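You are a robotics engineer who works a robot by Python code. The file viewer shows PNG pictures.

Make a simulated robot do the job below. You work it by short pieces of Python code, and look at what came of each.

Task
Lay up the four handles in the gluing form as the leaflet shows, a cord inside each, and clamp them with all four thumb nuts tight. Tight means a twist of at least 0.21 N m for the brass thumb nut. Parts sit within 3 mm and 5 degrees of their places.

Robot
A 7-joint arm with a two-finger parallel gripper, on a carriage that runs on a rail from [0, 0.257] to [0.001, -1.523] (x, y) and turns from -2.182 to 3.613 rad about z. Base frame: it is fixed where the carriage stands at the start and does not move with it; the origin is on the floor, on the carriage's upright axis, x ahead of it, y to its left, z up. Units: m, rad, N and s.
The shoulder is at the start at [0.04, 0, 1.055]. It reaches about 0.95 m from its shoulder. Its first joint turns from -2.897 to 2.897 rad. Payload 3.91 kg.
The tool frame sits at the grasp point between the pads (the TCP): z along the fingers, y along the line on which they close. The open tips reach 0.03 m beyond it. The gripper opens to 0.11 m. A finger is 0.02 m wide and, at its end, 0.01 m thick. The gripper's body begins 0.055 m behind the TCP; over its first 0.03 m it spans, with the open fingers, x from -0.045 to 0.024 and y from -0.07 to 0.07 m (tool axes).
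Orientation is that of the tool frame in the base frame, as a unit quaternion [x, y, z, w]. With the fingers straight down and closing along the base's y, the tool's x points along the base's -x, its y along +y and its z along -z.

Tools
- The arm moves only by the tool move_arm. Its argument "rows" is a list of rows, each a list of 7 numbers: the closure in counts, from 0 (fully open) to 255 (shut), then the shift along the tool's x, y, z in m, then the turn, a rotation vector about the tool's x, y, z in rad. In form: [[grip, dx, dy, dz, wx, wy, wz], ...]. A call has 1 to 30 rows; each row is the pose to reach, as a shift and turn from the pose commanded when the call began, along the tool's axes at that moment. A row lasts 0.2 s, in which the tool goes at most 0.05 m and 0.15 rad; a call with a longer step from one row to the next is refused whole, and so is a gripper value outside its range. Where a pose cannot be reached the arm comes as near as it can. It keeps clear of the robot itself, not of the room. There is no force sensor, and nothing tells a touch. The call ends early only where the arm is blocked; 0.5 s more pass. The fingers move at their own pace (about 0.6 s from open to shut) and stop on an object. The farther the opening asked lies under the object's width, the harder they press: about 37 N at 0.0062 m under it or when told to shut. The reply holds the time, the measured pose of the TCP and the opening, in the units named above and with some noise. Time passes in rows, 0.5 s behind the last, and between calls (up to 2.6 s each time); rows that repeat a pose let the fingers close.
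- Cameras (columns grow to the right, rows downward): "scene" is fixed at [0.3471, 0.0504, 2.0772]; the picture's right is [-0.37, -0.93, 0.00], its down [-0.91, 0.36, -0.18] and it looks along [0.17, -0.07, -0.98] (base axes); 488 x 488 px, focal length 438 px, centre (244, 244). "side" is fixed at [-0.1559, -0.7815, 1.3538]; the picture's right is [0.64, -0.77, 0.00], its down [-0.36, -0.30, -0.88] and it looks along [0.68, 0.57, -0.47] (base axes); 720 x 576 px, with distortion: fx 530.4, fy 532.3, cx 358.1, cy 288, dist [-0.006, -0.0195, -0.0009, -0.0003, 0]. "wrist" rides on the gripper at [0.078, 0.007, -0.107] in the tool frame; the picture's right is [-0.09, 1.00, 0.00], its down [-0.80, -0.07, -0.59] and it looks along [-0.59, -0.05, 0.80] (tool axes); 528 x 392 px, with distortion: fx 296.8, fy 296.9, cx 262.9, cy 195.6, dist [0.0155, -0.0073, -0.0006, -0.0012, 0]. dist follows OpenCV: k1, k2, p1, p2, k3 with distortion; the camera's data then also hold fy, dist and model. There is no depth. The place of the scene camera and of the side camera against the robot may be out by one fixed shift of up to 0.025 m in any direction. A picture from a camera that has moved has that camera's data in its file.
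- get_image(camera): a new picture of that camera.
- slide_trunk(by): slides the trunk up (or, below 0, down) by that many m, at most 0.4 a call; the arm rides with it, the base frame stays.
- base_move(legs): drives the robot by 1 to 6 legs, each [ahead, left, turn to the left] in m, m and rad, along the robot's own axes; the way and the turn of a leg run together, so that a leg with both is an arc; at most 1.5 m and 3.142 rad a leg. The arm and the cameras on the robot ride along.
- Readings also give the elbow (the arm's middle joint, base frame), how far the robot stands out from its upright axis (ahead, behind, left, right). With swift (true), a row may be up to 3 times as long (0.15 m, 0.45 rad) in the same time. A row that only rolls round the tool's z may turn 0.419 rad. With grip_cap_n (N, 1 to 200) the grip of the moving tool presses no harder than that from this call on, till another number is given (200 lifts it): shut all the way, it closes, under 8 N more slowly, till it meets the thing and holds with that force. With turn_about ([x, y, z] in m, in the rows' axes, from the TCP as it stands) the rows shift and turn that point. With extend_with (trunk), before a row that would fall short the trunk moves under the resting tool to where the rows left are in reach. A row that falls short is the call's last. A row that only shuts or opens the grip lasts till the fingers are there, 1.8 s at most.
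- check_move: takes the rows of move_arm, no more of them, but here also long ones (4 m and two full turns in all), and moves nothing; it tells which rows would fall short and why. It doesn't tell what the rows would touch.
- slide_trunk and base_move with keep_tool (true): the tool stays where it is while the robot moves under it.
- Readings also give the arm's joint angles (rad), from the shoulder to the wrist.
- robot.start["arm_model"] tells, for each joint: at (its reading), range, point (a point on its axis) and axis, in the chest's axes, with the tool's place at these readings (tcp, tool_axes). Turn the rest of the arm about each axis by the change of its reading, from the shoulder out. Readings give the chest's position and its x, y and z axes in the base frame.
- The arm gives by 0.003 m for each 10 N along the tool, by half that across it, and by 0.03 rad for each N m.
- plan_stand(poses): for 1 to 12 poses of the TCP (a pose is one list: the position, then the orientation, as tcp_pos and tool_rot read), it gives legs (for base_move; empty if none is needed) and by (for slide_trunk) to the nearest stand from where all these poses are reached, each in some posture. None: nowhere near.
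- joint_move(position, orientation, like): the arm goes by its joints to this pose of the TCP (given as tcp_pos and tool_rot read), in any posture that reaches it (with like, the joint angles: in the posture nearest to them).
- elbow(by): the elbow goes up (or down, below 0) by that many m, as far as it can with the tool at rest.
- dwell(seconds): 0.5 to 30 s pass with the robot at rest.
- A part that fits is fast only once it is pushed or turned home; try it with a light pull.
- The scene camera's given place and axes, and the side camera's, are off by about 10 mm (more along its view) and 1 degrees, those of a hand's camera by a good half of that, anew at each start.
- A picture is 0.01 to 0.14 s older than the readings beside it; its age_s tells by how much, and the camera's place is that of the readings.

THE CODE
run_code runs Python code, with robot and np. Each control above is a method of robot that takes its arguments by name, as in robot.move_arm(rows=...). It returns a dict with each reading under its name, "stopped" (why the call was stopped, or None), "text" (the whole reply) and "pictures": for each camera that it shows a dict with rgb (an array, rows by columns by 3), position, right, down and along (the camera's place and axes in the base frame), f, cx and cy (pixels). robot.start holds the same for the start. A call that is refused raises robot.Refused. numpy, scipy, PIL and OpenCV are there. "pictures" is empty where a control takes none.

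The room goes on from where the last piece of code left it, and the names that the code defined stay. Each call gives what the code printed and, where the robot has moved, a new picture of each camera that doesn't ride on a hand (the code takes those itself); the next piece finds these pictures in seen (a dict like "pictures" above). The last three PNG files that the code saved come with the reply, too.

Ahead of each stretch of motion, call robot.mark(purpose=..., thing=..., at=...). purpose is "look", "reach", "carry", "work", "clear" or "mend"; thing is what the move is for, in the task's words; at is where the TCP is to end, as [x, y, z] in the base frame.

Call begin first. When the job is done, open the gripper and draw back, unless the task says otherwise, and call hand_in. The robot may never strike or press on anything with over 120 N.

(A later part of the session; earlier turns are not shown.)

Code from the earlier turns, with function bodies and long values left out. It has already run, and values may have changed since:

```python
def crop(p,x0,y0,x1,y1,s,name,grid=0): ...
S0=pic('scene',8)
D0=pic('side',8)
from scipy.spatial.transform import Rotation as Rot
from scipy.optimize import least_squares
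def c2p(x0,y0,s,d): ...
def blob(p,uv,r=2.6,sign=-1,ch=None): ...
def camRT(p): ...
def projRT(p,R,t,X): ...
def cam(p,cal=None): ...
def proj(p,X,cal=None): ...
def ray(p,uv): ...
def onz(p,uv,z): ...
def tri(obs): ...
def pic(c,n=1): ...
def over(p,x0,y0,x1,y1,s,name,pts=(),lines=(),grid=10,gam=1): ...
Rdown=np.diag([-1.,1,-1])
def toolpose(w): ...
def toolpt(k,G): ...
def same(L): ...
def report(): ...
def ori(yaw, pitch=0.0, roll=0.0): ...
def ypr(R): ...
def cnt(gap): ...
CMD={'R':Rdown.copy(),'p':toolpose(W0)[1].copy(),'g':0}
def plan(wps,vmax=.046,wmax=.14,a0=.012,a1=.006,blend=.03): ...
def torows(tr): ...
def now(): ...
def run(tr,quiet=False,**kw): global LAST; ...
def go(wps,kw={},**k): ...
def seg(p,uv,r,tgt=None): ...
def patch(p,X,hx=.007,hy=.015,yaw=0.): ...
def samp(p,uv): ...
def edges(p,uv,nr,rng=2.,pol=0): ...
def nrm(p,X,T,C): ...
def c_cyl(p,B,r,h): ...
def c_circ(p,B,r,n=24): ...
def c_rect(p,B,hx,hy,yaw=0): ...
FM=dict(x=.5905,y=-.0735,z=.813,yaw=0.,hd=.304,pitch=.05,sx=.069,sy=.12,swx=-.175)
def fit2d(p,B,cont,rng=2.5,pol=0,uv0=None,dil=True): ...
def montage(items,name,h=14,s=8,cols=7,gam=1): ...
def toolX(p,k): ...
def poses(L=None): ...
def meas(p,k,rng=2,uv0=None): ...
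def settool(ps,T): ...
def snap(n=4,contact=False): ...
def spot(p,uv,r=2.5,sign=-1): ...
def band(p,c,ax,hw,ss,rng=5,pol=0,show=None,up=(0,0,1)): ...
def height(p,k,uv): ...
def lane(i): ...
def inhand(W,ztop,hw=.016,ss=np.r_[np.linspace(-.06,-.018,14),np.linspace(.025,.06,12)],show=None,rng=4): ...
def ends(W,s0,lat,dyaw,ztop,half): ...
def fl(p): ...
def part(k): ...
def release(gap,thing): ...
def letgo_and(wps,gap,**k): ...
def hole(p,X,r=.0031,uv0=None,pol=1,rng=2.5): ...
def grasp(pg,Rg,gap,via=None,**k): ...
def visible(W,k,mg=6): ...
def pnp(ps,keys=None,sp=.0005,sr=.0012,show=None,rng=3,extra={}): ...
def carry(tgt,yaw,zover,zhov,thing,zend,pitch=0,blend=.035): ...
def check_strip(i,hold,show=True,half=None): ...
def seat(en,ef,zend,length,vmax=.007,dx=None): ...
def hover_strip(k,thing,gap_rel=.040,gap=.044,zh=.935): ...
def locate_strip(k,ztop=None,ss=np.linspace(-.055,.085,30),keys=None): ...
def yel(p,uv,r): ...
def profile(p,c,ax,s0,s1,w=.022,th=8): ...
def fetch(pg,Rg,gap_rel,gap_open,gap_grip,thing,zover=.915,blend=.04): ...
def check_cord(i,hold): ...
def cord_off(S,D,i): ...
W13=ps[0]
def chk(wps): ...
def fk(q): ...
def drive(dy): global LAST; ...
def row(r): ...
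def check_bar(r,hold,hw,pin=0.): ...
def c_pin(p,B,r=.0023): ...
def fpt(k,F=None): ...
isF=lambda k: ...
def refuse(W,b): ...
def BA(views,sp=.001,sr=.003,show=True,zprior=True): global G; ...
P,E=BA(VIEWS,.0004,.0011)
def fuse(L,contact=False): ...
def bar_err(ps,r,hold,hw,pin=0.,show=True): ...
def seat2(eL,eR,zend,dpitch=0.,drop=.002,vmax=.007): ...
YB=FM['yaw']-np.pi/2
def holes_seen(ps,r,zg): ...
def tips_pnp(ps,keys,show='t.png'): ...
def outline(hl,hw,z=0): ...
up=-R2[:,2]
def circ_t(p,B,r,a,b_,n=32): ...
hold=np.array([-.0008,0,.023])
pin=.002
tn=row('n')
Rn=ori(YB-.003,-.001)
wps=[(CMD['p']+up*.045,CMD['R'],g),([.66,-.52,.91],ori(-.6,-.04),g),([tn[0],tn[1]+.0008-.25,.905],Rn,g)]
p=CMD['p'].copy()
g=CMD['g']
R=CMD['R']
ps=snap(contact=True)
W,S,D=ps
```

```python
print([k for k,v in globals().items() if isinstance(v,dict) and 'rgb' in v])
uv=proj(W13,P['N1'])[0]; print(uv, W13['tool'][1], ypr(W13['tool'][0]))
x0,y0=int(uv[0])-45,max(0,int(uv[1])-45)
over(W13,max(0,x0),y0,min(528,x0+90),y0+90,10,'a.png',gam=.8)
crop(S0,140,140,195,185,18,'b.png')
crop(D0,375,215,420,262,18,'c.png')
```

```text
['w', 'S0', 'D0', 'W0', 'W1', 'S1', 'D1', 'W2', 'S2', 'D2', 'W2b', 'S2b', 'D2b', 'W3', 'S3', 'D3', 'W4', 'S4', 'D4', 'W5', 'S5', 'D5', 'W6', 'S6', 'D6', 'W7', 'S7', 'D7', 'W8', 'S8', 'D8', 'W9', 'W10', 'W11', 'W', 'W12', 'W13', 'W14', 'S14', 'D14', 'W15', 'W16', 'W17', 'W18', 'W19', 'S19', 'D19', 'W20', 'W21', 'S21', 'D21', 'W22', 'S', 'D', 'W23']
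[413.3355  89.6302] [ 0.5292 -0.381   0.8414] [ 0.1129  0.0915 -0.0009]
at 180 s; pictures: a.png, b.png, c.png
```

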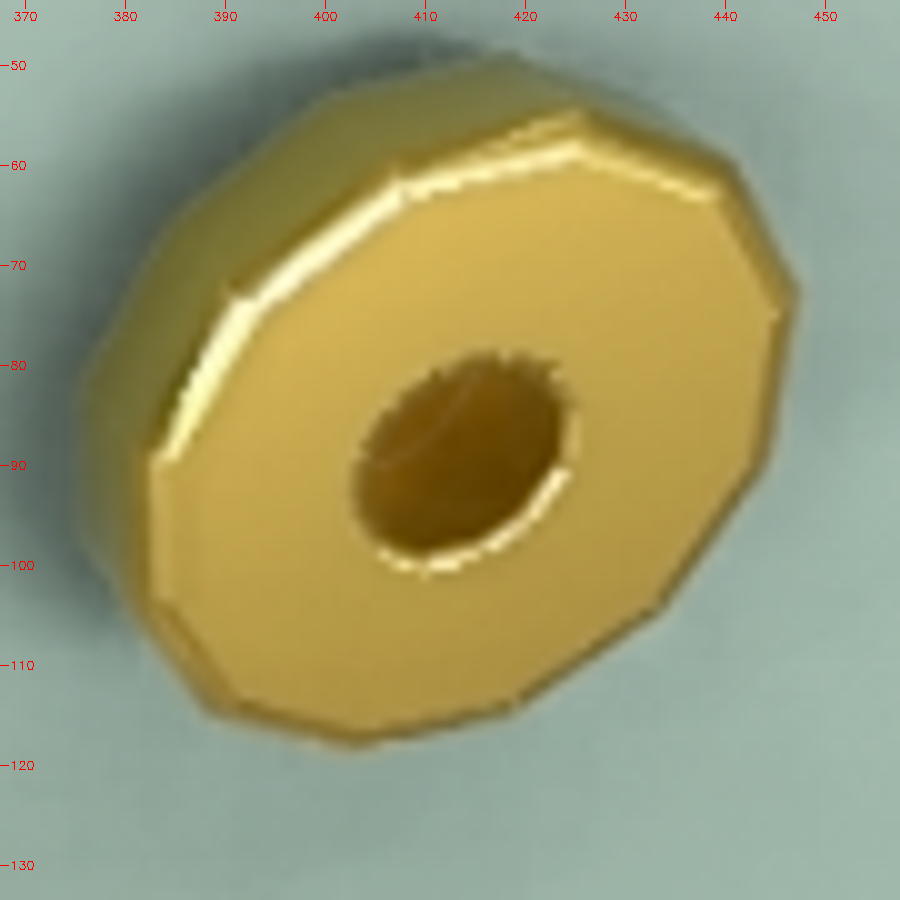

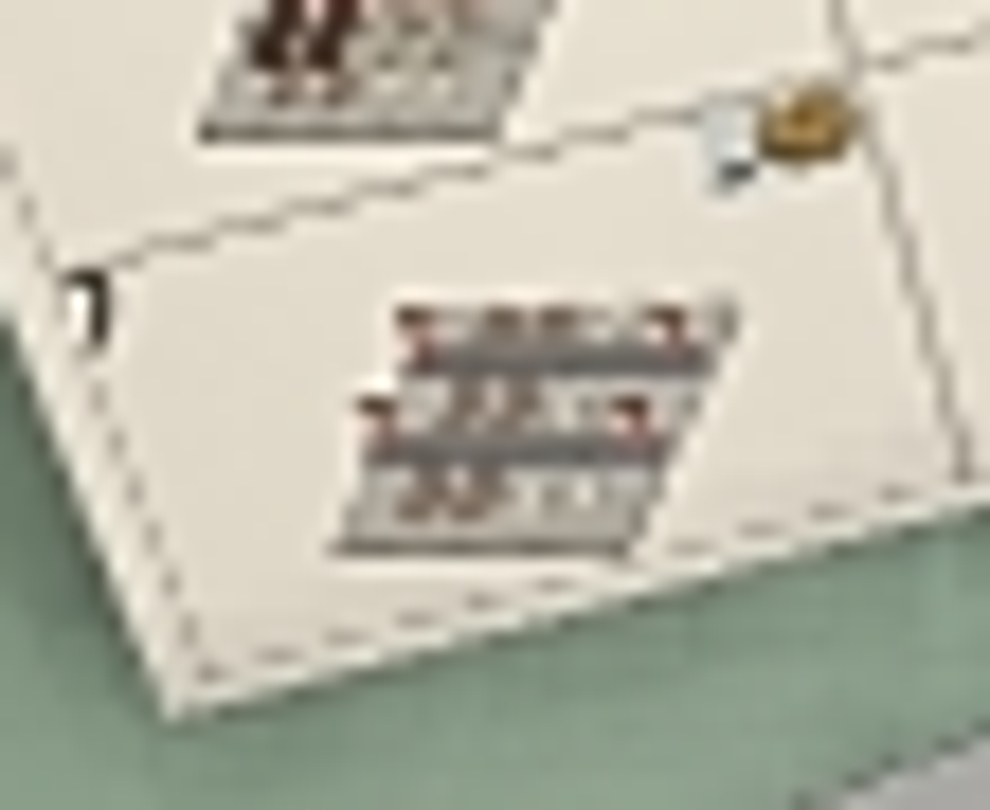

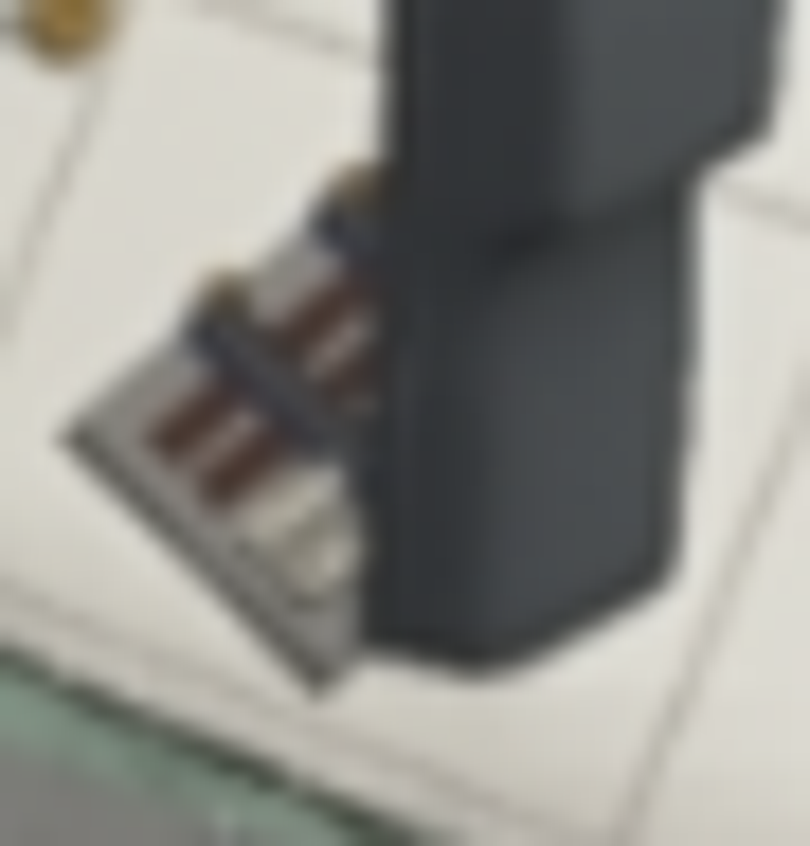

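```python
from scipy.spatial import ConvexHull
def nut_verts(c,phi,a,h,Rn=np.eye(3),bev=.0007):
    th=phi+np.pi/12+np.arange(12)*np.pi/6; r=a/np.cos(np.pi/12); u=np.c_[np.cos(th),np.sin(th),0*th]
    V=np.vstack([u*(r-bev),u*r-[0,0,bev],u*r-[0,0,h-bev],u*(r-bev)-[0,0,h]])
    return c+V@Rn.T
def yellow(v): return (v[...,0]-v[...,2])
def nut_outline(p,c,n=120,mask=None):
    uv0=proj(p,c-[0,0,.005])[0]; sc=np.linalg.norm(proj(p,c+[.015,0,0])[0]-proj(p,c)[0]); sc=max(sc,np.linalg.norm(proj(p,c+[0,.015,0])[0]-proj(p,c)[0]))
    th=np.arange(n)*2*np.pi/n; d=np.c_[np.cos(th),np.sin(th)]; t=np.arange(.45*sc,1.7*sc+3,.1)
    v=yellow(samp(p,uv0+t[None,:,None]*d[:,None])); out=[]
    for i in range(n):
        ins=v[i]>22
        if not ins.any() or ins[-1]: continue
        j=np.where(ins)[0][-1]; a=v[i,max(0,j-22)]; b=v[i,min(len(t)-1,j+22)]; lv=(a+b)/2
        k=np.where(v[i,:min(len(t)-1,j+22)]>lv)[0]
        if len(k)==0: continue
        q=uv0+t[k[-1]]*d[i]
        if 3<q[0]<p['rgb'].shape[1]-4 and 3<q[1]<p['rgb'].shape[0]-4: out.append(q)
    return np.array(out)
def hull_dist(U,Q):
    E=ConvexHull(U).equations; return (Q@E[:,:2].T+E[:,2]).max(1)
def nutfit(p,c,a=None,h=None,show=None):
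    Q=nut_outline(p,np.array(c)); best=None; costs=[]
    for ph in np.arange(0,np.pi/6,np.pi/24):
        def f(x): return hull_dist(proj(p,nut_verts(np.array([x[0],x[1],c[2]]),x[2],a or x[3],h or x[4])),Q)
        s=least_squares(f,[c[0],c[1],ph,.0145,.011],x_scale=[1e-3,1e-3,.05,1e-3,1e-3],loss='soft_l1',f_scale=.2); costs.append(round(s.cost,2))
        if best is None or s.cost<best.cost: best=s
    x=best.x.copy(); x[2]%=np.pi/6
    if show is not None: show.append((p,'',proj(p,np.array([x[0],x[1],c[2]-.005]))[0],Q))
    return x,np.median(abs(best.fun)),len(Q)
it=[]
print('N1 W13',nutfit(W13,P['N1'],show=it))
for k in ('N1','N2','N3','N4'):
    for nm in ['W0','W1','W2','W3','W4','W5','W6','W7','W8','W9','W10','W11','W12','W13','W14','W15','W16','W17','W18','W19','W20','W21','W22','W23']:
        p=globals()[nm]
        if 'tool' not in p: continue
        uv=proj(p,P[k])[0]; dep=(P[k]-p['position'])@p['along']
        if dep>0 and 10<uv[0]<518 and 5<uv[1]<262-.06*uv[0]: print(k,nm,uv,round(dep,3))
montage(it,'m.png',h=45,s=8,cols=1)
```

```text
N1 W13 (array([ 0.4877, -0.3114,  0.2456,  0.0142,  0.0096]), np.float64(0.11892946987128994), 120)
N1 W0 [324.9693 169.8428] 0.527
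N1 W1 [152.1222  84.8308] 0.35
N1 W13 [413.3355  89.6302] 0.126
N2 W0 [241.1236 159.9012] 0.513
N2 W23 [246.2295 225.9234] 0.041
N3 W0 [161.3011 147.8117] 0.498
N4 W0 [159.3131 196.5919] 0.559
N4 W7 [514.386  223.8801] 0.207
at 180 s; pictures: m.png
```

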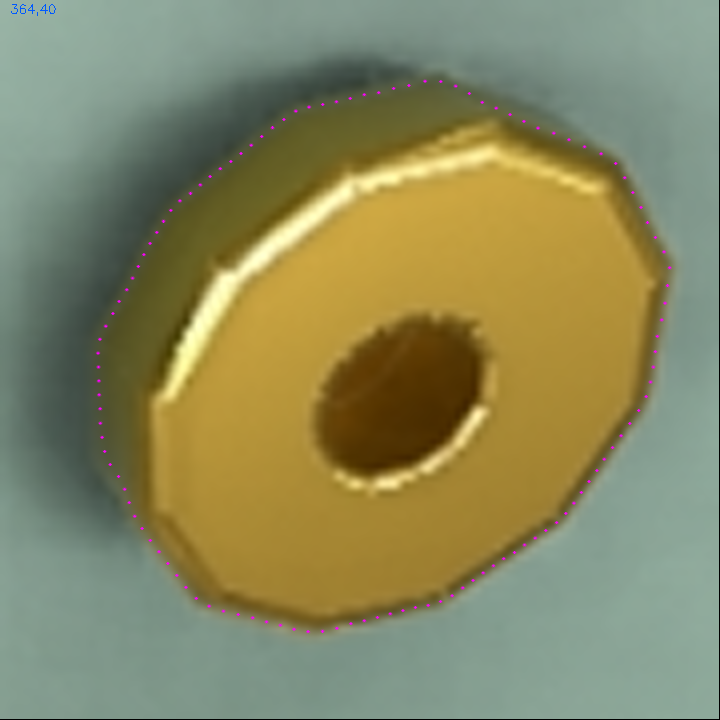

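```python
Dn=pic('side',16); Sn=pic('scene',16); it=[]
for k in ('N1','N2','N3','N4'):
    print(k,P[k],'side',nutfit(Dn,P[k],show=it),'scene',nutfit(Sn,P[k],h=.0096,show=it))
montage(it,'m.png',h=15,s=11,cols=4)
print([ (j['range']) for j in robot.start['arm_model']['joints']] if 'joints' in robot.start['arm_model'] else robot.start['arm_model'])
for k in ('SnR','SfL','SnL','SfR'):
    X=fpt(k); X=np.array([X[0],X[1],.885])
    for y1 in (2.7,2.9,3.1,3.3):
        print(k,y1,chk([(X+[0,0,.03],ori(y)) for y in np.linspace(-1.5,y1,8)]+[(X,ori(y1))])[:150])
```

```text
N1 [ 0.4877 -0.3115  0.8145] side (array([ 0.4888, -0.3107,  0.3671,  0.0133,  0.011 ]), np.float64(0.09781225829755158), 120) scene (array([ 0.4881, -0.3124,  0.2222,  0.0155,  0.011 ]), np.float64(0.11084855252778425), 120)
N2 [ 0.4518 -0.4595  0.8146] side (array([ 0.4526, -0.4591,  0.1744,  0.0134,  0.0109]), np.float64(0.09765234158292913), 120) scene (array([ 0.4518, -0.4605,  0.0077,  0.0163,  0.011 ]), np.float64(0.08908043797324439), 115)
N3 [ 0.4149 -0.591   0.8145] side (array([ 0.4157, -0.5909,  0.0665,  0.0136,  0.011 ]), np.float64(0.11632725690670753), 120) scene (array([ 0.415 , -0.5926,  0.3774,  0.0165,  0.011 ]), np.float64(0.12269279444562642), 120)
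N4 [ 0.5151 -0.6249  0.8146] side (array([ 0.5165, -0.6247,  0.4902,  0.0136,  0.0109]), np.float64(0.11148703506329838), 120) scene (array([ 0.5153, -0.626 ,  0.0071,  0.0141,  0.011 ]), np.float64(0.07485389607194293), 120)
{'at': [0.8512, 0.22183, -0.23091, 1.60692, 0.05271, 1.31877, -1.08943], 'range': [[-2.86234, 2.86234], [-1.46608, 2.05949], [-2.56563, 2.56563], [0.03491, 2.56563], [-2.86234, 2.86234], [-2.00713, 2.00713], [-3.00197, 3.00197]], 'point': [[0.04, 0.0, -0.16], [0.04, 0.0, 0.0], [0.0565, -0.0189, 0.1112], [0.1123, -0.0956, 0.3626], [0.17, -0.2019, 0.3704], [0.2797, -0.4121, 0.3094], [0.2797, -0.4121, 0.2394]], 'axis': [[0.0, 0.0, -1.0], [0.7521, 0.659, 0.0], [0.145, -0.1655, 0.9755], [0.8793, 0.4736, -0.0504], [0.4482, -0.8585, -0.2493], [0.8865, 0.4626, 0.0006], [0.0006, 0.0002, -1.0]], 'slides': [False, False, False, False, False, False, False], 'tcp': [0.2798, -0.412, 0.1044], 'tool_axes': [[-1.0, 0.0004, -0.0006], [0.0004, 1.0, 0.0002], [0.0006, 0.0002, -1.0]]}
SnR 2.7 would fall short: row 7 (row 7: joint 7 at its end (1 is at the shoulder); short by 0.0 m and 0.192 rad; another posture of the arm reaches the last p
SnR 2.9 would fall short: row 6, 7 (row 6: joint 7 at its end (1 is at the shoulder); short by 0.002 m and 0.646 rad; another posture of the arm reaches the l
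SnR 3.1 would fall short: row 6, 7 (row 6: joint 7 at its end (1 is at the shoulder); short by 0.002 m and 0.506 rad; another posture of the arm reaches the l
SnR 3.3 would fall short: row 6, 7 (row 6: joint 7 at its end (1 is at the shoulder); short by 0.0 m and 0.367 rad; another posture of the arm reaches the las
SfL 2.7 would fall short: row 7, 8, 9 (row 7: joint 7 at its end (1 is at the shoulder); short by 0.0 m and 0.995 rad; another posture of the arm reaches the 
SfL 2.9 would fall short: row 6, 7, 8, 9 (row 6: joint 7 at its end (1 is at the shoulder); short by 0.0 m and 1.466 rad; another posture of the arm reaches t
SfL 3.1 would fall short: row 6, 7, 8 (row 6: joint 7 at its end (1 is at the shoulder); short by 0.0 m and 1.326 rad; another posture of the arm reaches the 
SfL 3.3 would fall short: row 6, 7, 8 (row 6: joint 7 at its end (1 is at the shoulder); short by 0.0 m and 1.169 rad; another posture of the arm reaches the 
SnL 2.7 would fall short: row 7, 8, 9 (row 7: joint 7 at its end (1 is at the shoulder); short by 0.0 m and 0.768 rad; another posture of the arm reaches the 
SnL 2.9 would fall short: row 6, 7, 8 (row 6: joint 7 at its end (1 is at the shoulder); short by 0.0 m and 1.222 rad; another posture of the arm reaches the 
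SnL 3.1 would fall short: row 6, 7, 8 (row 6: joint 7 at its end (1 is at the shoulder); short by 0.002 m and 1.082 rad; another posture of the arm reaches th
SnL 3.3 would fall short: row 6, 7, 8 (row 6: joint 7 at its end (1 is at the shoulder); short by 0.002 m and 0.942 rad; another posture of the arm reaches th
SfR 2.7 would fall short: row 7, 8 (row 7: joint 7 at its end (1 is at the shoulder); short by 0.0 m and 0.524 rad; another posture of the arm reaches the las
SfR 2.9 would fall short: row 6, 7, 8 (row 6: joint 7 at its end (1 is at the shoulder); short by 0.0 m and 0.96 rad; another posture of the arm reaches the l
SfR 3.1 would fall short: row 6, 7 (row 6: joint 7 at its end (1 is at the shoulder); short by 0.0 m and 0.82 rad; another posture of the arm reaches the last
SfR 3.3 would fall short: row 6, 7 (row 6: joint 7 at its end (1 is at the shoulder); short by 0.0 m and 0.681 rad; another posture of the arm reaches the las
at 180 s; pictures: scene, side, m.png
```

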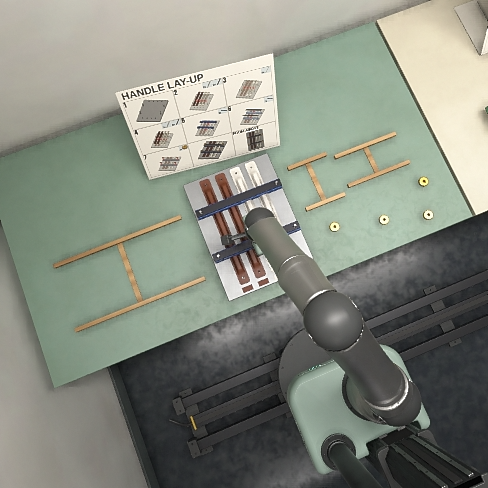

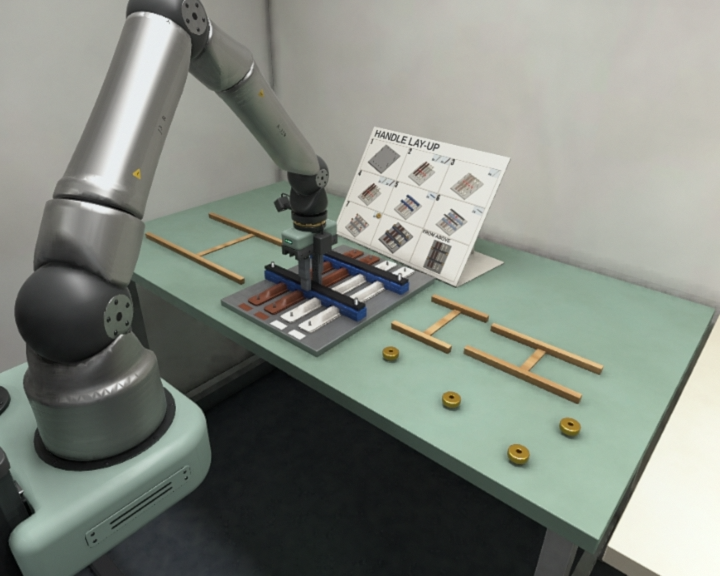

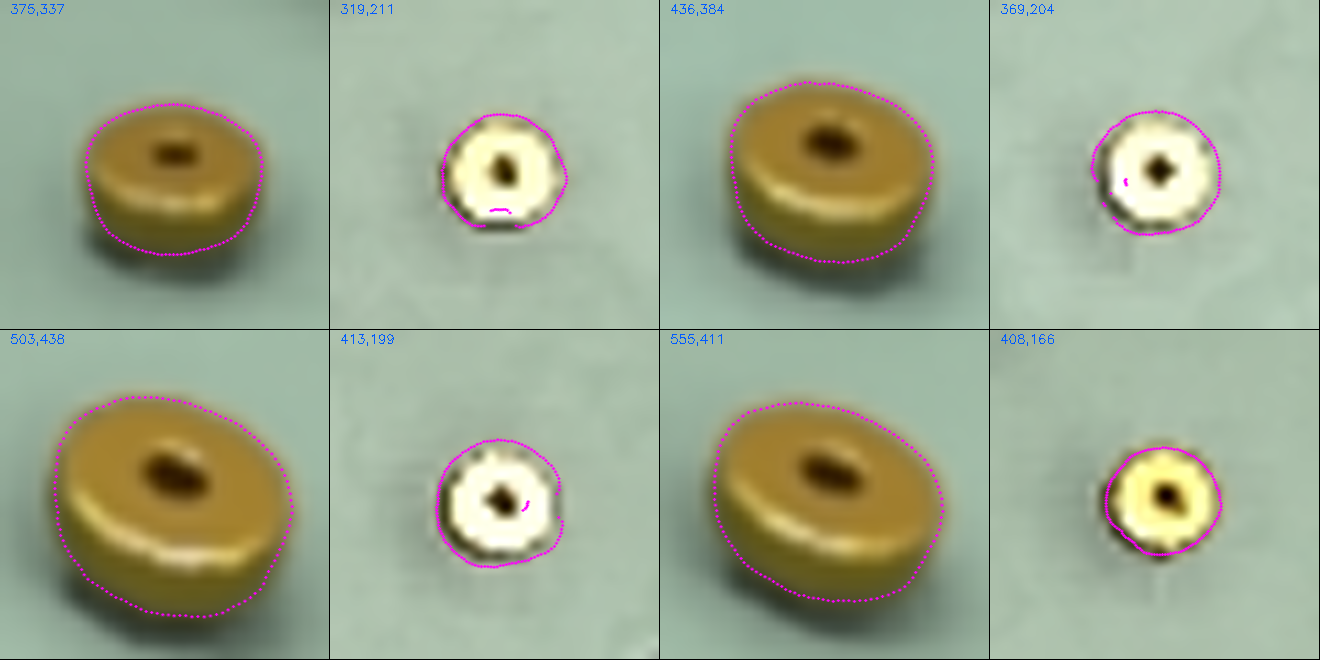

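```python
def torows(tr):
    R0,p0=CMD['R'],CMD['p']; out=[]; prev=np.zeros(3)
    for p,R,g in tr:
        rv=Rot.from_matrix(R0.T@R).as_rotvec(); n=np.linalg.norm(rv)
        if n>1e-9: rv=min([rv*(1+k*2*np.pi/n) for k in(-1,0,1)],key=lambda v:np.linalg.norm(v-prev))
        elif np.linalg.norm(prev)>np.pi: rv=prev/np.linalg.norm(prev)*2*np.pi
        prev=rv; out.append([int(g)]+[float(x) for x in R0.T@(p-p0)]+[float(x) for x in rv])
    return out
for k in ('SnR','SfL','SnL','SfR'):
    X=fpt(k); X=np.array([X[0],X[1],.885])
    ys=list(np.linspace(-1.5,2.4,8))+list(np.arange(2.5,3.9,.1))
    print(k,'up',np.round(ys,1)[8:],chk([(X,ori(y)) for y in ys])[:130])
    ys=list(np.arange(-1.6,-3.9,-.1))
    print(k,'down',chk([(X,ori(y)) for y in ys])[:130])
```

```text
SnR up [2.5 2.6 2.7 2.8 2.9 3.  3.1 3.2 3.3 3.4 3.5 3.6 3.7 3.8] every row is in reach
SnR down every row is in reach
SfL up [2.5 2.6 2.7 2.8 2.9 3.  3.1 3.2 3.3 3.4 3.5 3.6 3.7 3.8] every row is in reach
SfL down would fall short: row 18, 19, 20, 21, 22, 23 (row 18: joint 7 at its end (1 is at the shoulder); short by 0.0 m and 0.122 rad; ano
SnL up [2.5 2.6 2.7 2.8 2.9 3.  3.1 3.2 3.3 3.4 3.5 3.6 3.7 3.8] every row is in reach
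SnL down would fall short: row 20, 21, 22, 23 (row 20: joint 7 at its end (1 is at the shoulder); short by 0.0 m and 0.087 rad; another pos
SfR up [2.5 2.6 2.7 2.8 2.9 3.  3.1 3.2 3.3 3.4 3.5 3.6 3.7 3.8] would fall short: row 22 (row 22: joint 7 at its end (1 is at the shoulder); short by 0.0 m and 0.105 rad; another posture of the 
SfR down would fall short: row 23 (row 23: joint 7 at its end (1 is at the shoulder); short by 0.0 m and 0.122 rad; another posture of the
at 180 s; pictures: scene, side
```

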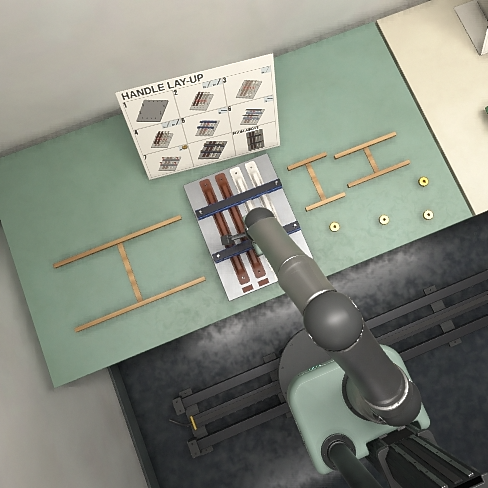

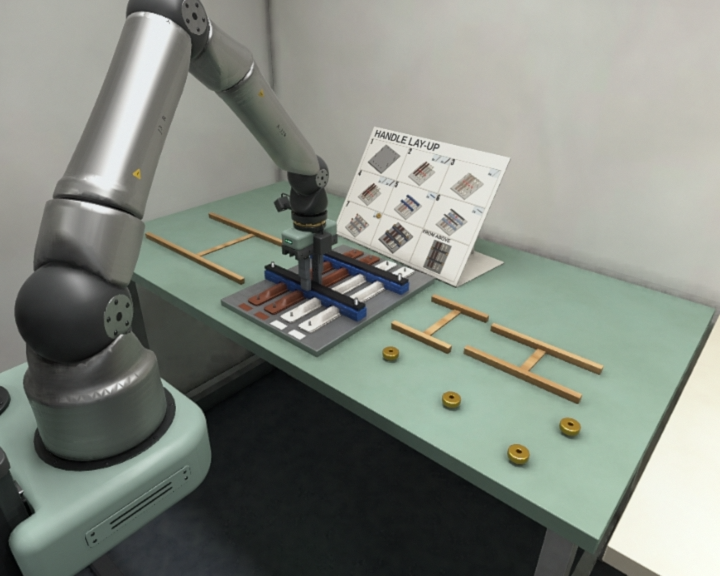

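```python
def sweep(pts,y0,y1,g,c0=.012,c1=.02,blend=.035,wmax=.147,tilt=(0,0)):
    """flowing path through pts; the hand turns from yaw y0 to y1 on the way"""
    R0=CMD['R']; _,p0,r0=ypr(R0)
    for v in np.arange(.046,.008,-.002):
        tr=plan([(p,R0,g) for p in pts],vmax=v,blend=blend); Q=np.array([CMD['p']]+[t[0] for t in tr])
        s=np.r_[0,np.cumsum(np.linalg.norm(np.diff(Q,axis=0),axis=1))]
        idx=np.where((s[:-1]>=c0-1e-9)&(s[-1]-s[1:]>=c1-1e-9))[0]
        w=np.zeros(len(tr)); w[idx]=np.minimum(1,np.minimum(np.arange(len(idx))+1,np.arange(len(idx),0,-1))/1.7)
        if w.sum()>0 and abs(y1-y0)*w.max()/w.sum()<=wmax: break
    else: raise RuntimeError('too much turn')
    f=np.cumsum(w)/w.sum()
    return [(t[0],ori(y0+(y1-y0)*a,p0+(tilt[0]-p0)*a,r0+(tilt[1]-r0)*a),g) for t,a in zip(tr,f)]
YAW=ypr(CMD['R'])[0]
N=np.array([.4877,-.3114,.8145]); y1=.2456+np.pi/6
pg=np.array([N[0]+.0005,N[1]+.0003,.833]); g=cnt(.044)
tr=[(CMD['p'].copy(),CMD['R'],cnt(.036))]+sweep([[*CMD['p'][:2],.908],[pg[0],pg[1],.905],pg],YAW,y1,g,c0=.01,c1=.012)
tr+=[(pg,ori(y1),g),(pg,ori(y1),255)]
print(len(tr)); 
for t in tr: print(t[0],round(ypr(t[1])[0],3),t[2])
print(robot.check_move(rows=torows(tr[:30]))['text'])
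```

```text
24
[ 0.5312 -0.0719  0.8705] -1.573 172
[ 0.5312 -0.0719  0.8767] -1.573 153
[ 0.5312 -0.072   0.893 ] -1.573 153
[ 0.5295 -0.0814  0.9066] -1.488 153
[ 0.5264 -0.0987  0.9077] -1.343 153
[ 0.5232 -0.1161  0.9074] -1.198 153
[ 0.5201 -0.1335  0.9072] -1.054 153
[ 0.517  -0.1509  0.907 ] -0.909 153
[ 0.5139 -0.1683  0.9068] -0.764 153
[ 0.5107 -0.1857  0.9066] -0.619 153
[ 0.5076 -0.2031  0.9064] -0.474 153
[ 0.5045 -0.2205  0.9061] -0.33 153
[ 0.5013 -0.2379  0.9059] -0.185 153
[ 0.4982 -0.2554  0.9057] -0.04 153
[ 0.4951 -0.2728  0.9055] 0.105 153
[ 0.492  -0.29    0.9037] 0.25 153
[ 0.4894 -0.3044  0.8943] 0.394 153
[ 0.4883 -0.3106  0.8781] 0.539 153
[ 0.4882 -0.3111  0.8604] 0.684 153
[ 0.4882 -0.3111  0.8455] 0.769 153
[ 0.4882 -0.3111  0.8364] 0.769 153
[ 0.4882 -0.3111  0.833 ] 0.769 153
[ 0.4882 -0.3111  0.833 ] 0.769 153
[ 0.4882 -0.3111  0.833 ] 0.769 255
every row is in reach
at 180 s; pictures: scene, side
```

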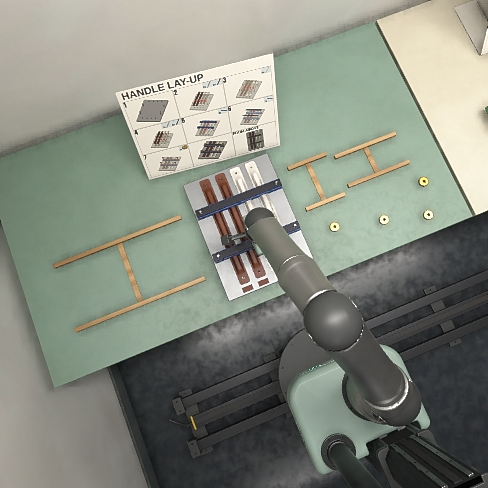

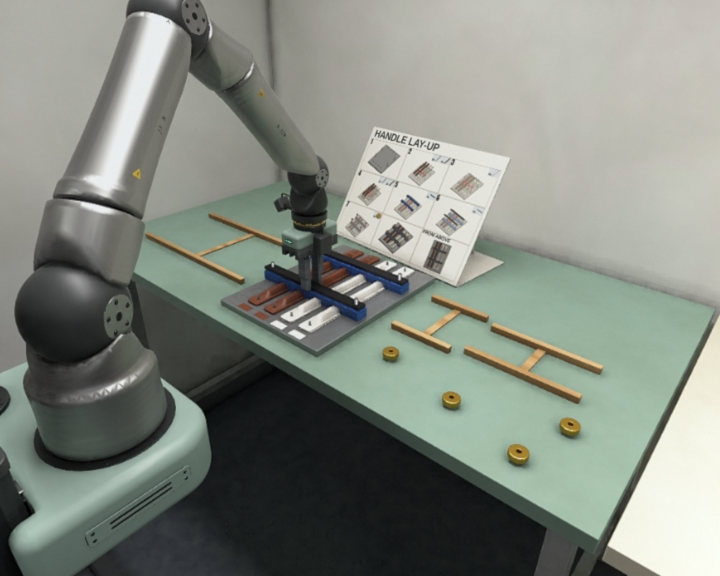

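```python
robot.mark(purpose='reach',thing='first brass thumb nut',at=fl(pg))
run(tr,grip_cap_n=16); YAW=y1
ps=snap(); W,S,D=ps; poses()
crop(W,130,40,400,270,4,'a.png',20); crop(D,340,280,450,380,8,'b.png',20)
```

```text
t 186.7 at [ 0.4875 -0.3098  0.8316] ypr [0.7717 0.0015 0.0077] | err mm [-0.67  1.3  -1.44] mrad [6.6 4.3 2.5] gap 0.0296 q [0.391, 0.649, 0.178, 2.004, -0.206, 0.508, -0.836]
cmd [ 0.4882 -0.3111  0.833 ] [ 0.7692 -0.      0.    ] 
 cam [ 0.4875 -0.3098  0.8316] [0.7717 0.0015 0.0077] 
 fk  [ 0.4883 -0.3128  0.8334] [0.7682 0.005  0.0063] 
 rd  [ 0.4898 -0.311   0.832 ] [0.7706 0.0049 0.0067]
at 187 s; pictures: scene, side, a.png, b.png
```

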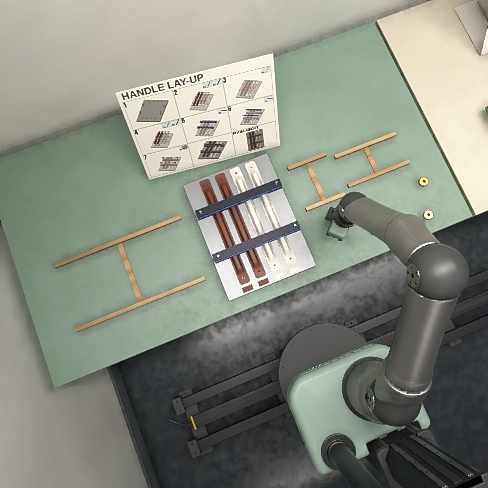

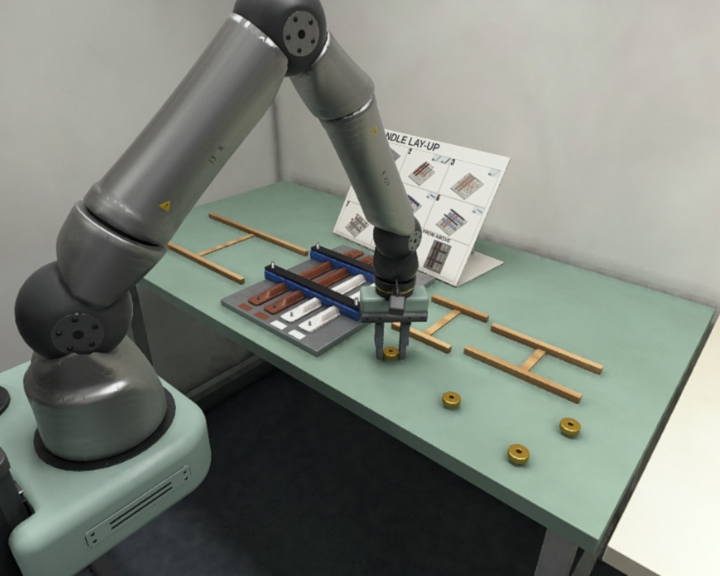

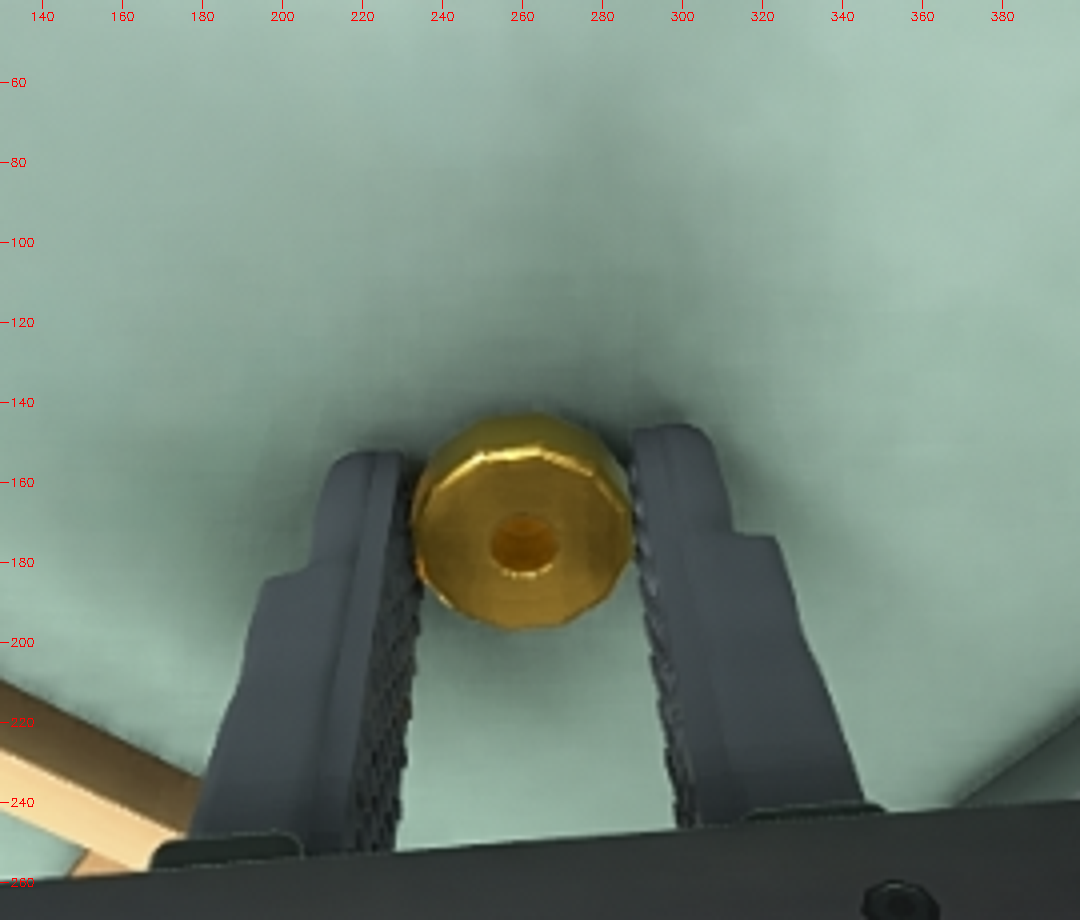

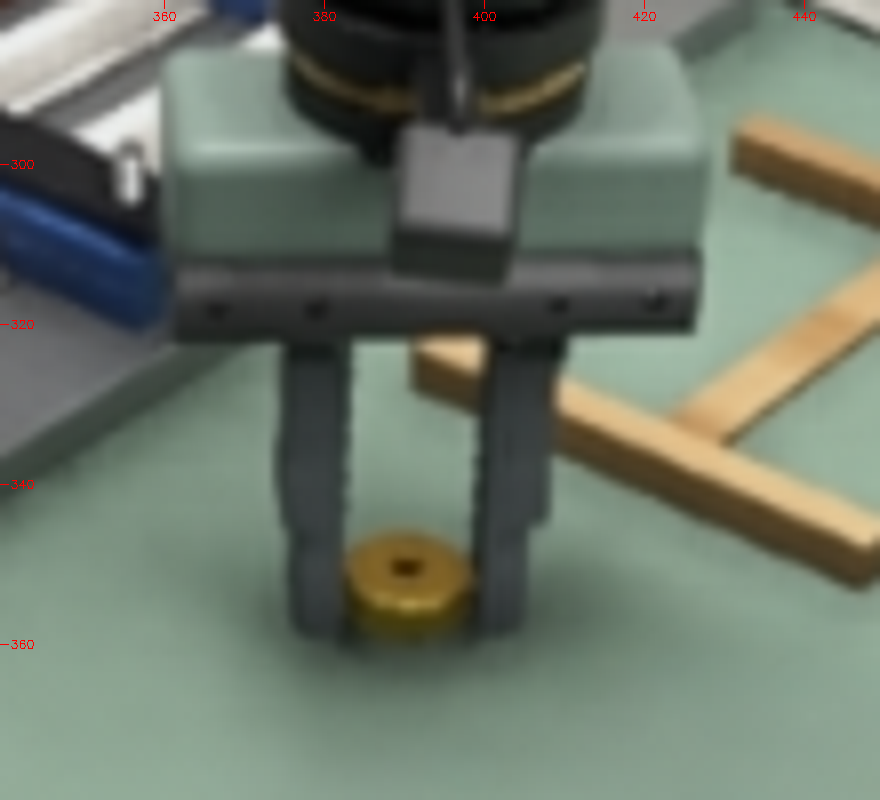

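```python
def nut_hand(W,zt,show=None,free=False):
    """nut pose in the tool frame; zt: tool z of its top"""
    Rt,pt=W['tool']; Rn=Rt@Rdown.T
    c=pt+Rt@[0,0,zt]; Q=nut_outline(W,c); best=None
    for ph in np.arange(0,np.pi/6,np.pi/24):
        def f(x): return hull_dist(proj(W,nut_verts(pt+Rt@[x[0],x[1],zt],x[2],x[3],x[4] if free else .0096,Rn)),Q)
        s=least_squares(f,[0,0,ph,.0142,.0096],x_scale=[1e-3,1e-3,.05,1e-3,1e-3],loss='soft_l1',f_scale=.15)
        if best is None or s.cost<best.cost: best=s
    x=best.x.copy(); x[2]=(x[2]+np.pi/12)%(np.pi/6)-np.pi/12
    X=pt+Rt@[x[0],x[1],zt]; m,dl,ct=fit2d(W,X,circ_t(W,X,.0045,Rt[:,0],Rt[:,1]),2,0)
    hx=None
    if m is not None:
        t,d=ray(W,m); hx=Rt.T@(t+d*((X-t)@Rt[:,2])/(d@Rt[:,2])-pt)
    if show: over(W,215,125,305,215,10,show,pts=np.vstack([Q]+([ct] if m is not None else [])))
    print('nut in hand xy mm',np.round(x[:2]*1e3,2),'flat',round(x[2],3),'a,h',np.round(x[3:]*1e3,2),'res',round(np.median(abs(best.fun)),2),'| hole',None if hx is None else np.round(hx[:2]*1e3,2),dl)
    return x,hx
print(W['tool'][1])
zt=W['tool'][1][2]-.8145; print(zt)
nut_hand(W,zt,'a.png',True); nut_hand(W,zt)
print(nutfit(D,P['N1']),nutfit(Dn,P['N1']))
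```

```text
[ 0.4886 -0.3115  0.8326]
0.018134176213397413
nut in hand xy mm [ 0.38 -0.13] flat -0.006 a,h [14.39  8.65] res 0.18 | hole [0.45 0.1 ] 0.12165849433989526
nut in hand xy mm [ 0.14 -0.19] flat -0.026 a,h [14.25  9.6 ] res 0.26 | hole [0.45 0.1 ] 0.13351158228996823
(array([ 0.4893, -0.3106,  0.2736,  0.0131,  0.0108]), np.float64(0.13178026607385007), 120) (array([ 0.4888, -0.3107,  0.3671,  0.0133,  0.011 ]), np.float64(0.09781225829755158), 120)
at 187 s; pictures: a.png
```

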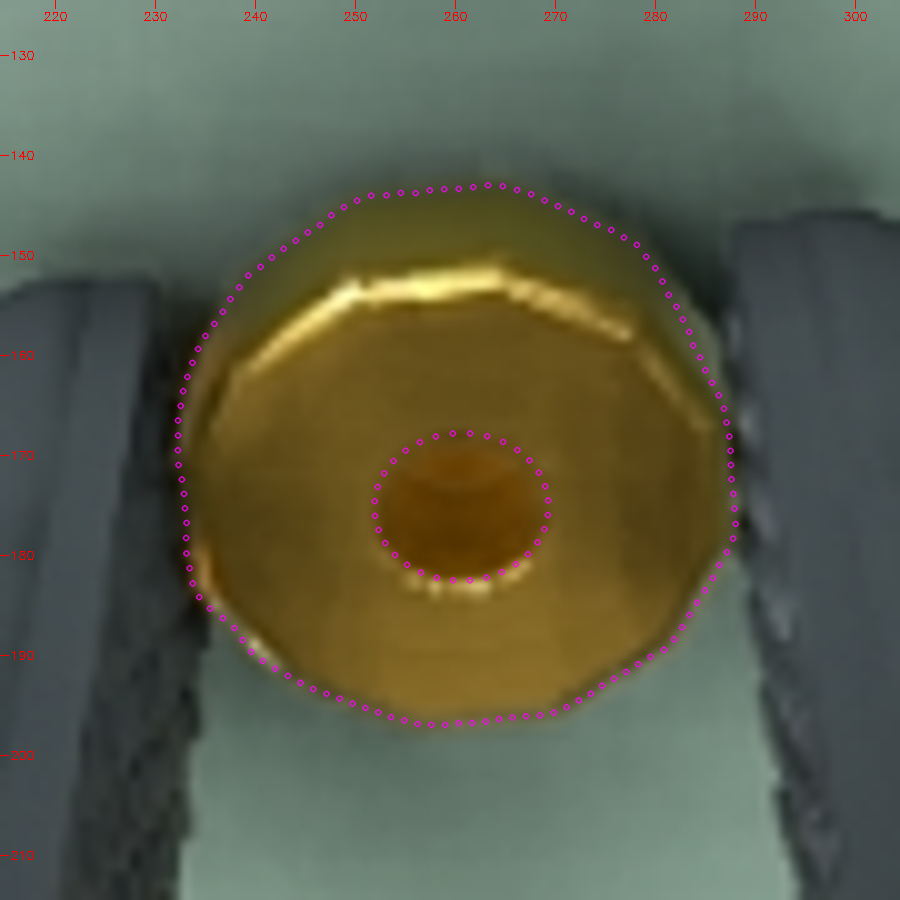

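```python
ST={k:fpt(k)[:2].copy() for k in('SnR','SfL','SnL','SfR')}; ZBAR=.8478; ZTIP=.858
k='SnR'; y1=2.75
robot.mark(purpose='carry',thing='first brass thumb nut',at=[*fl(ST[k]),.885])
tr=sweep([[*CMD['p'][:2],.915],[*ST[k],.926]],YAW,y1,255,c0=.004,c1=.0,blend=.06)
print(len(tr),[(round(t[0][1],3),round(t[0][2],3)) for t in tr])
run(tr); YAW=y1
ps=snap(); W,S,D=ps; poses()
nut_hand(W,zt,None,True)
X=np.array([*ST[k],ZTIP])
over(W,130,40,400,270,4,'a.png',pts=list(c_circ(W,X,.004,12)[0])+list(c_circ(W,np.array([*ST[k],ZBAR]),.004,12)[0]),grid=20); crop(D,310,230,420,330,8,'b.png',20)
```

```text
16 [(np.float64(-0.311), np.float64(0.839)), (np.float64(-0.311), np.float64(0.853)), (np.float64(-0.311), np.float64(0.866)), (np.float64(-0.311), np.float64(0.88)), (np.float64(-0.309), np.float64(0.893)), (np.float64(-0.303), np.float64(0.905)), (np.float64(-0.293), np.float64(0.913)), (np.float64(-0.281), np.float64(0.917)), (np.float64(-0.268), np.float64(0.919)), (np.float64(-0.255), np.float64(0.92)), (np.float64(-0.243), np.float64(0.921)), (np.float64(-0.23), np.float64(0.923)), (np.float64(-0.217), np.float64(0.924)), (np.float64(-0.205), np.float64(0.925)), (np.float64(-0.196), np.float64(0.926)), (np.float64(-0.193), np.float64(0.926))]
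t 190.5 at [ 0.5283 -0.1918  0.9253] ypr [ 2.7515  0.0026 -0.0023] | err mm [-1.94  1.38 -0.68] mrad [3.2 1.5 1.5] gap 0.0296 q [0.552, 0.623, 0.733, 1.887, -0.546, 0.843, -2.283]
cmd [ 0.5303 -0.1932  0.926 ] [ 2.75 -0.    0.  ] 
 cam [ 0.5283 -0.1918  0.9253] [ 2.7515  0.0026 -0.0023] 
 fk  [ 0.5296 -0.1958  0.9271] [ 2.7466  0.0016 -0.0025] 
 rd  [ 0.5289 -0.1922  0.9271] [ 2.7531  0.0043 -0.0012]
nut in hand xy mm [-0.17 -0.03] flat 0.037 a,h [13.75 11.55] res 0.19 | hole [0.35 0.14] 0.1945069836604345
at 191 s; pictures: scene, side, a.png, b.png
```

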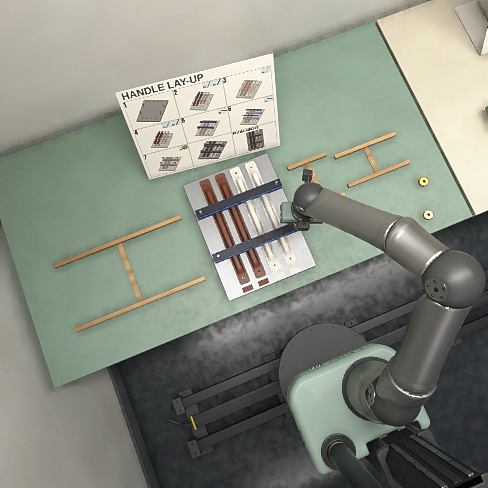

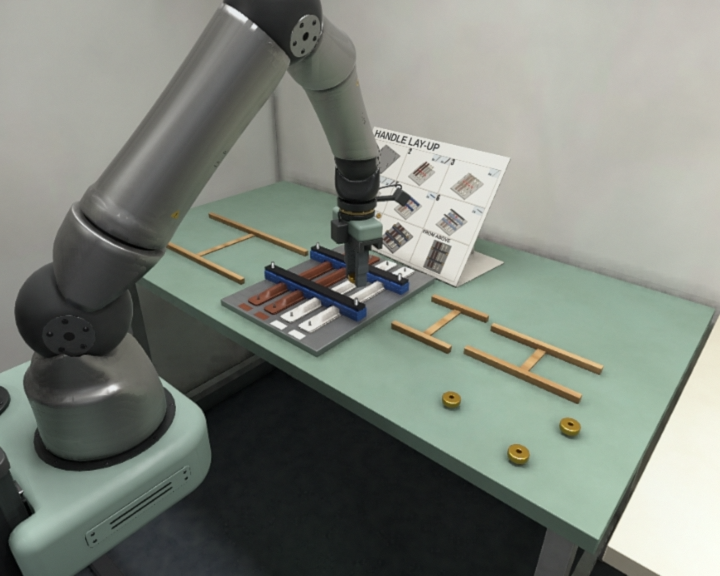

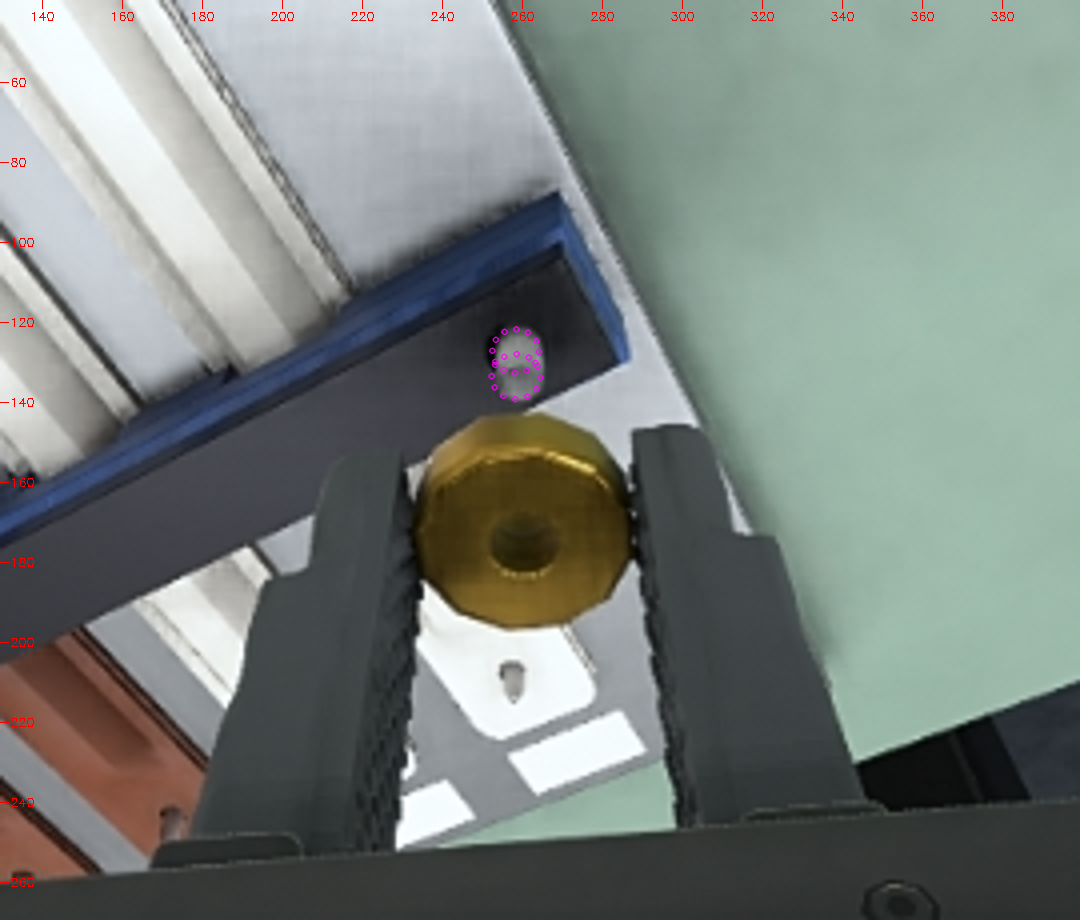

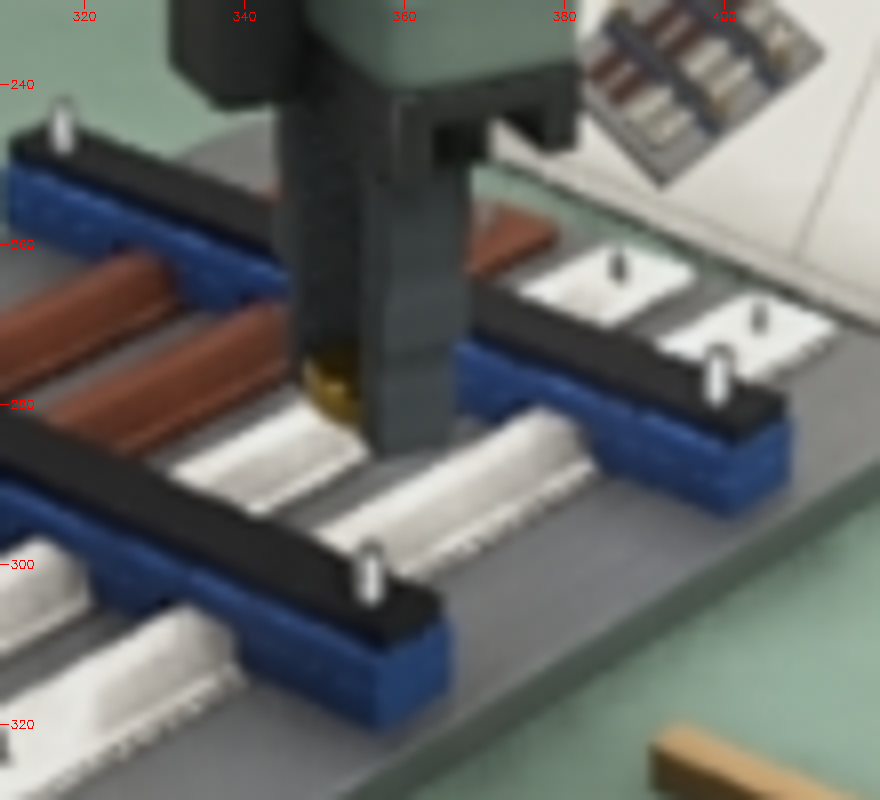

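```python
def stud_outline(W,xy,n=60):
    uv0=proj(W,np.array([*xy,ZBAR+.005]))[0]; th=np.arange(n)*2*np.pi/n; d=np.c_[np.cos(th),np.sin(th)]; t=np.arange(3,14,.1)
    v=samp(W,uv0+t[None,:,None]*d[:,None]).mean(-1); G=v[:,:-10]-v[:,10:]; tt=t[5:-5]; out=[]
    for i in range(n):
        j=G[i].argmax(); m=G[i,j]
        if m<12: continue
        w=np.clip(G[i]-.6*m,0,None)*(abs(tt-tt[j])<1.3); out.append(uv0+d[i]*(w*tt).sum()/w.sum())
    return np.array(out)
def stud_verts(xy,zb,ztip,r=.004,ch=.001):
    th=np.arange(24)*np.pi/12; u=np.c_[np.cos(th),np.sin(th),0*th]; B=np.array([*xy,0])
    return np.vstack([B+u*r+[0,0,zb],B+u*r+[0,0,ztip-ch],B+u*(r-ch)+[0,0,ztip]])
def studfit(W,xy,show=None,free=False):
    Q=stud_outline(W,xy)
    f=lambda x:hull_dist(proj(W,stud_verts(x[:2],ZBAR,x[3] if free else ZTIP,x[2])),Q)
    s=least_squares(f,[*xy,.004,ZTIP],x_scale=1e-3,loss='soft_l1',f_scale=.15)
    if show:
        uv=proj(W,np.array([*xy,ZBAR+.005]))[0]; over(W,int(uv[0])-22,int(uv[1])-22,int(uv[0])+22,int(uv[1])+22,16,show,pts=Q)
    print('stud seen - known mm',np.round((s.x[:2]-xy)*1e3,2),'r',round(s.x[2]*1e3,2),'tip',round(s.x[3],4),'res',round(np.median(abs(s.fun)),2))
    return s.x[:2]
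def nut_err(W,xy,hx,zb):
    Rt,pt=W['tool']; c=pt+Rt@[hx[0],hx[1],zb]; return c[:2]-xy
hx=np.array([.0003,.0001])
for it_ in range(2):
    s1=studfit(W,ST[k],'a.png'); s2=studfit(W,ST[k],None,True)
    print('nut-stud mm',nut_err(W,s1,hx,zt+.015)*1e3,nut_err(W,s2,hx,zt+.015)*1e3,'known',nut_err(W,ST[k],hx,zt+.015)*1e3)
    if it_==0: pnp(ps,['sw3'],sp=.001,sr=.0015,show='b.png')
crop(W,0,0,528,280,2.5,'c.png',20)
```

```text
stud seen - known mm [-1.04 -0.35] r 4.01 tip 0.858 res 0.14
stud seen - known mm [-0.38 -0.72] r 3.85 tip 0.8601 res 0.19
nut-stud mm [ 0.2405 -0.3151] [-0.421  0.053] known [-0.8   -0.669]
pnp ['sw3'] corr [ 0.57  0.06 -0.43 -0.02 -0.23 -0.07] res px [-0.01 -0.01] -> [ 0.5298 -0.1937  0.9262] [ 2.7491  0.0022 -0.0021]
stud seen - known mm [-0.31 -0.36] r 4.0 tip 0.858 res 0.13
stud seen - known mm [ 0.29 -0.69] r 3.85 tip 0.8599 res 0.2
nut-stud mm [ 0.0886 -0.2502] [-0.5147  0.085 ] known [-0.2246 -0.6058]
at 191 s; pictures: b.png, a.png, c.png
```

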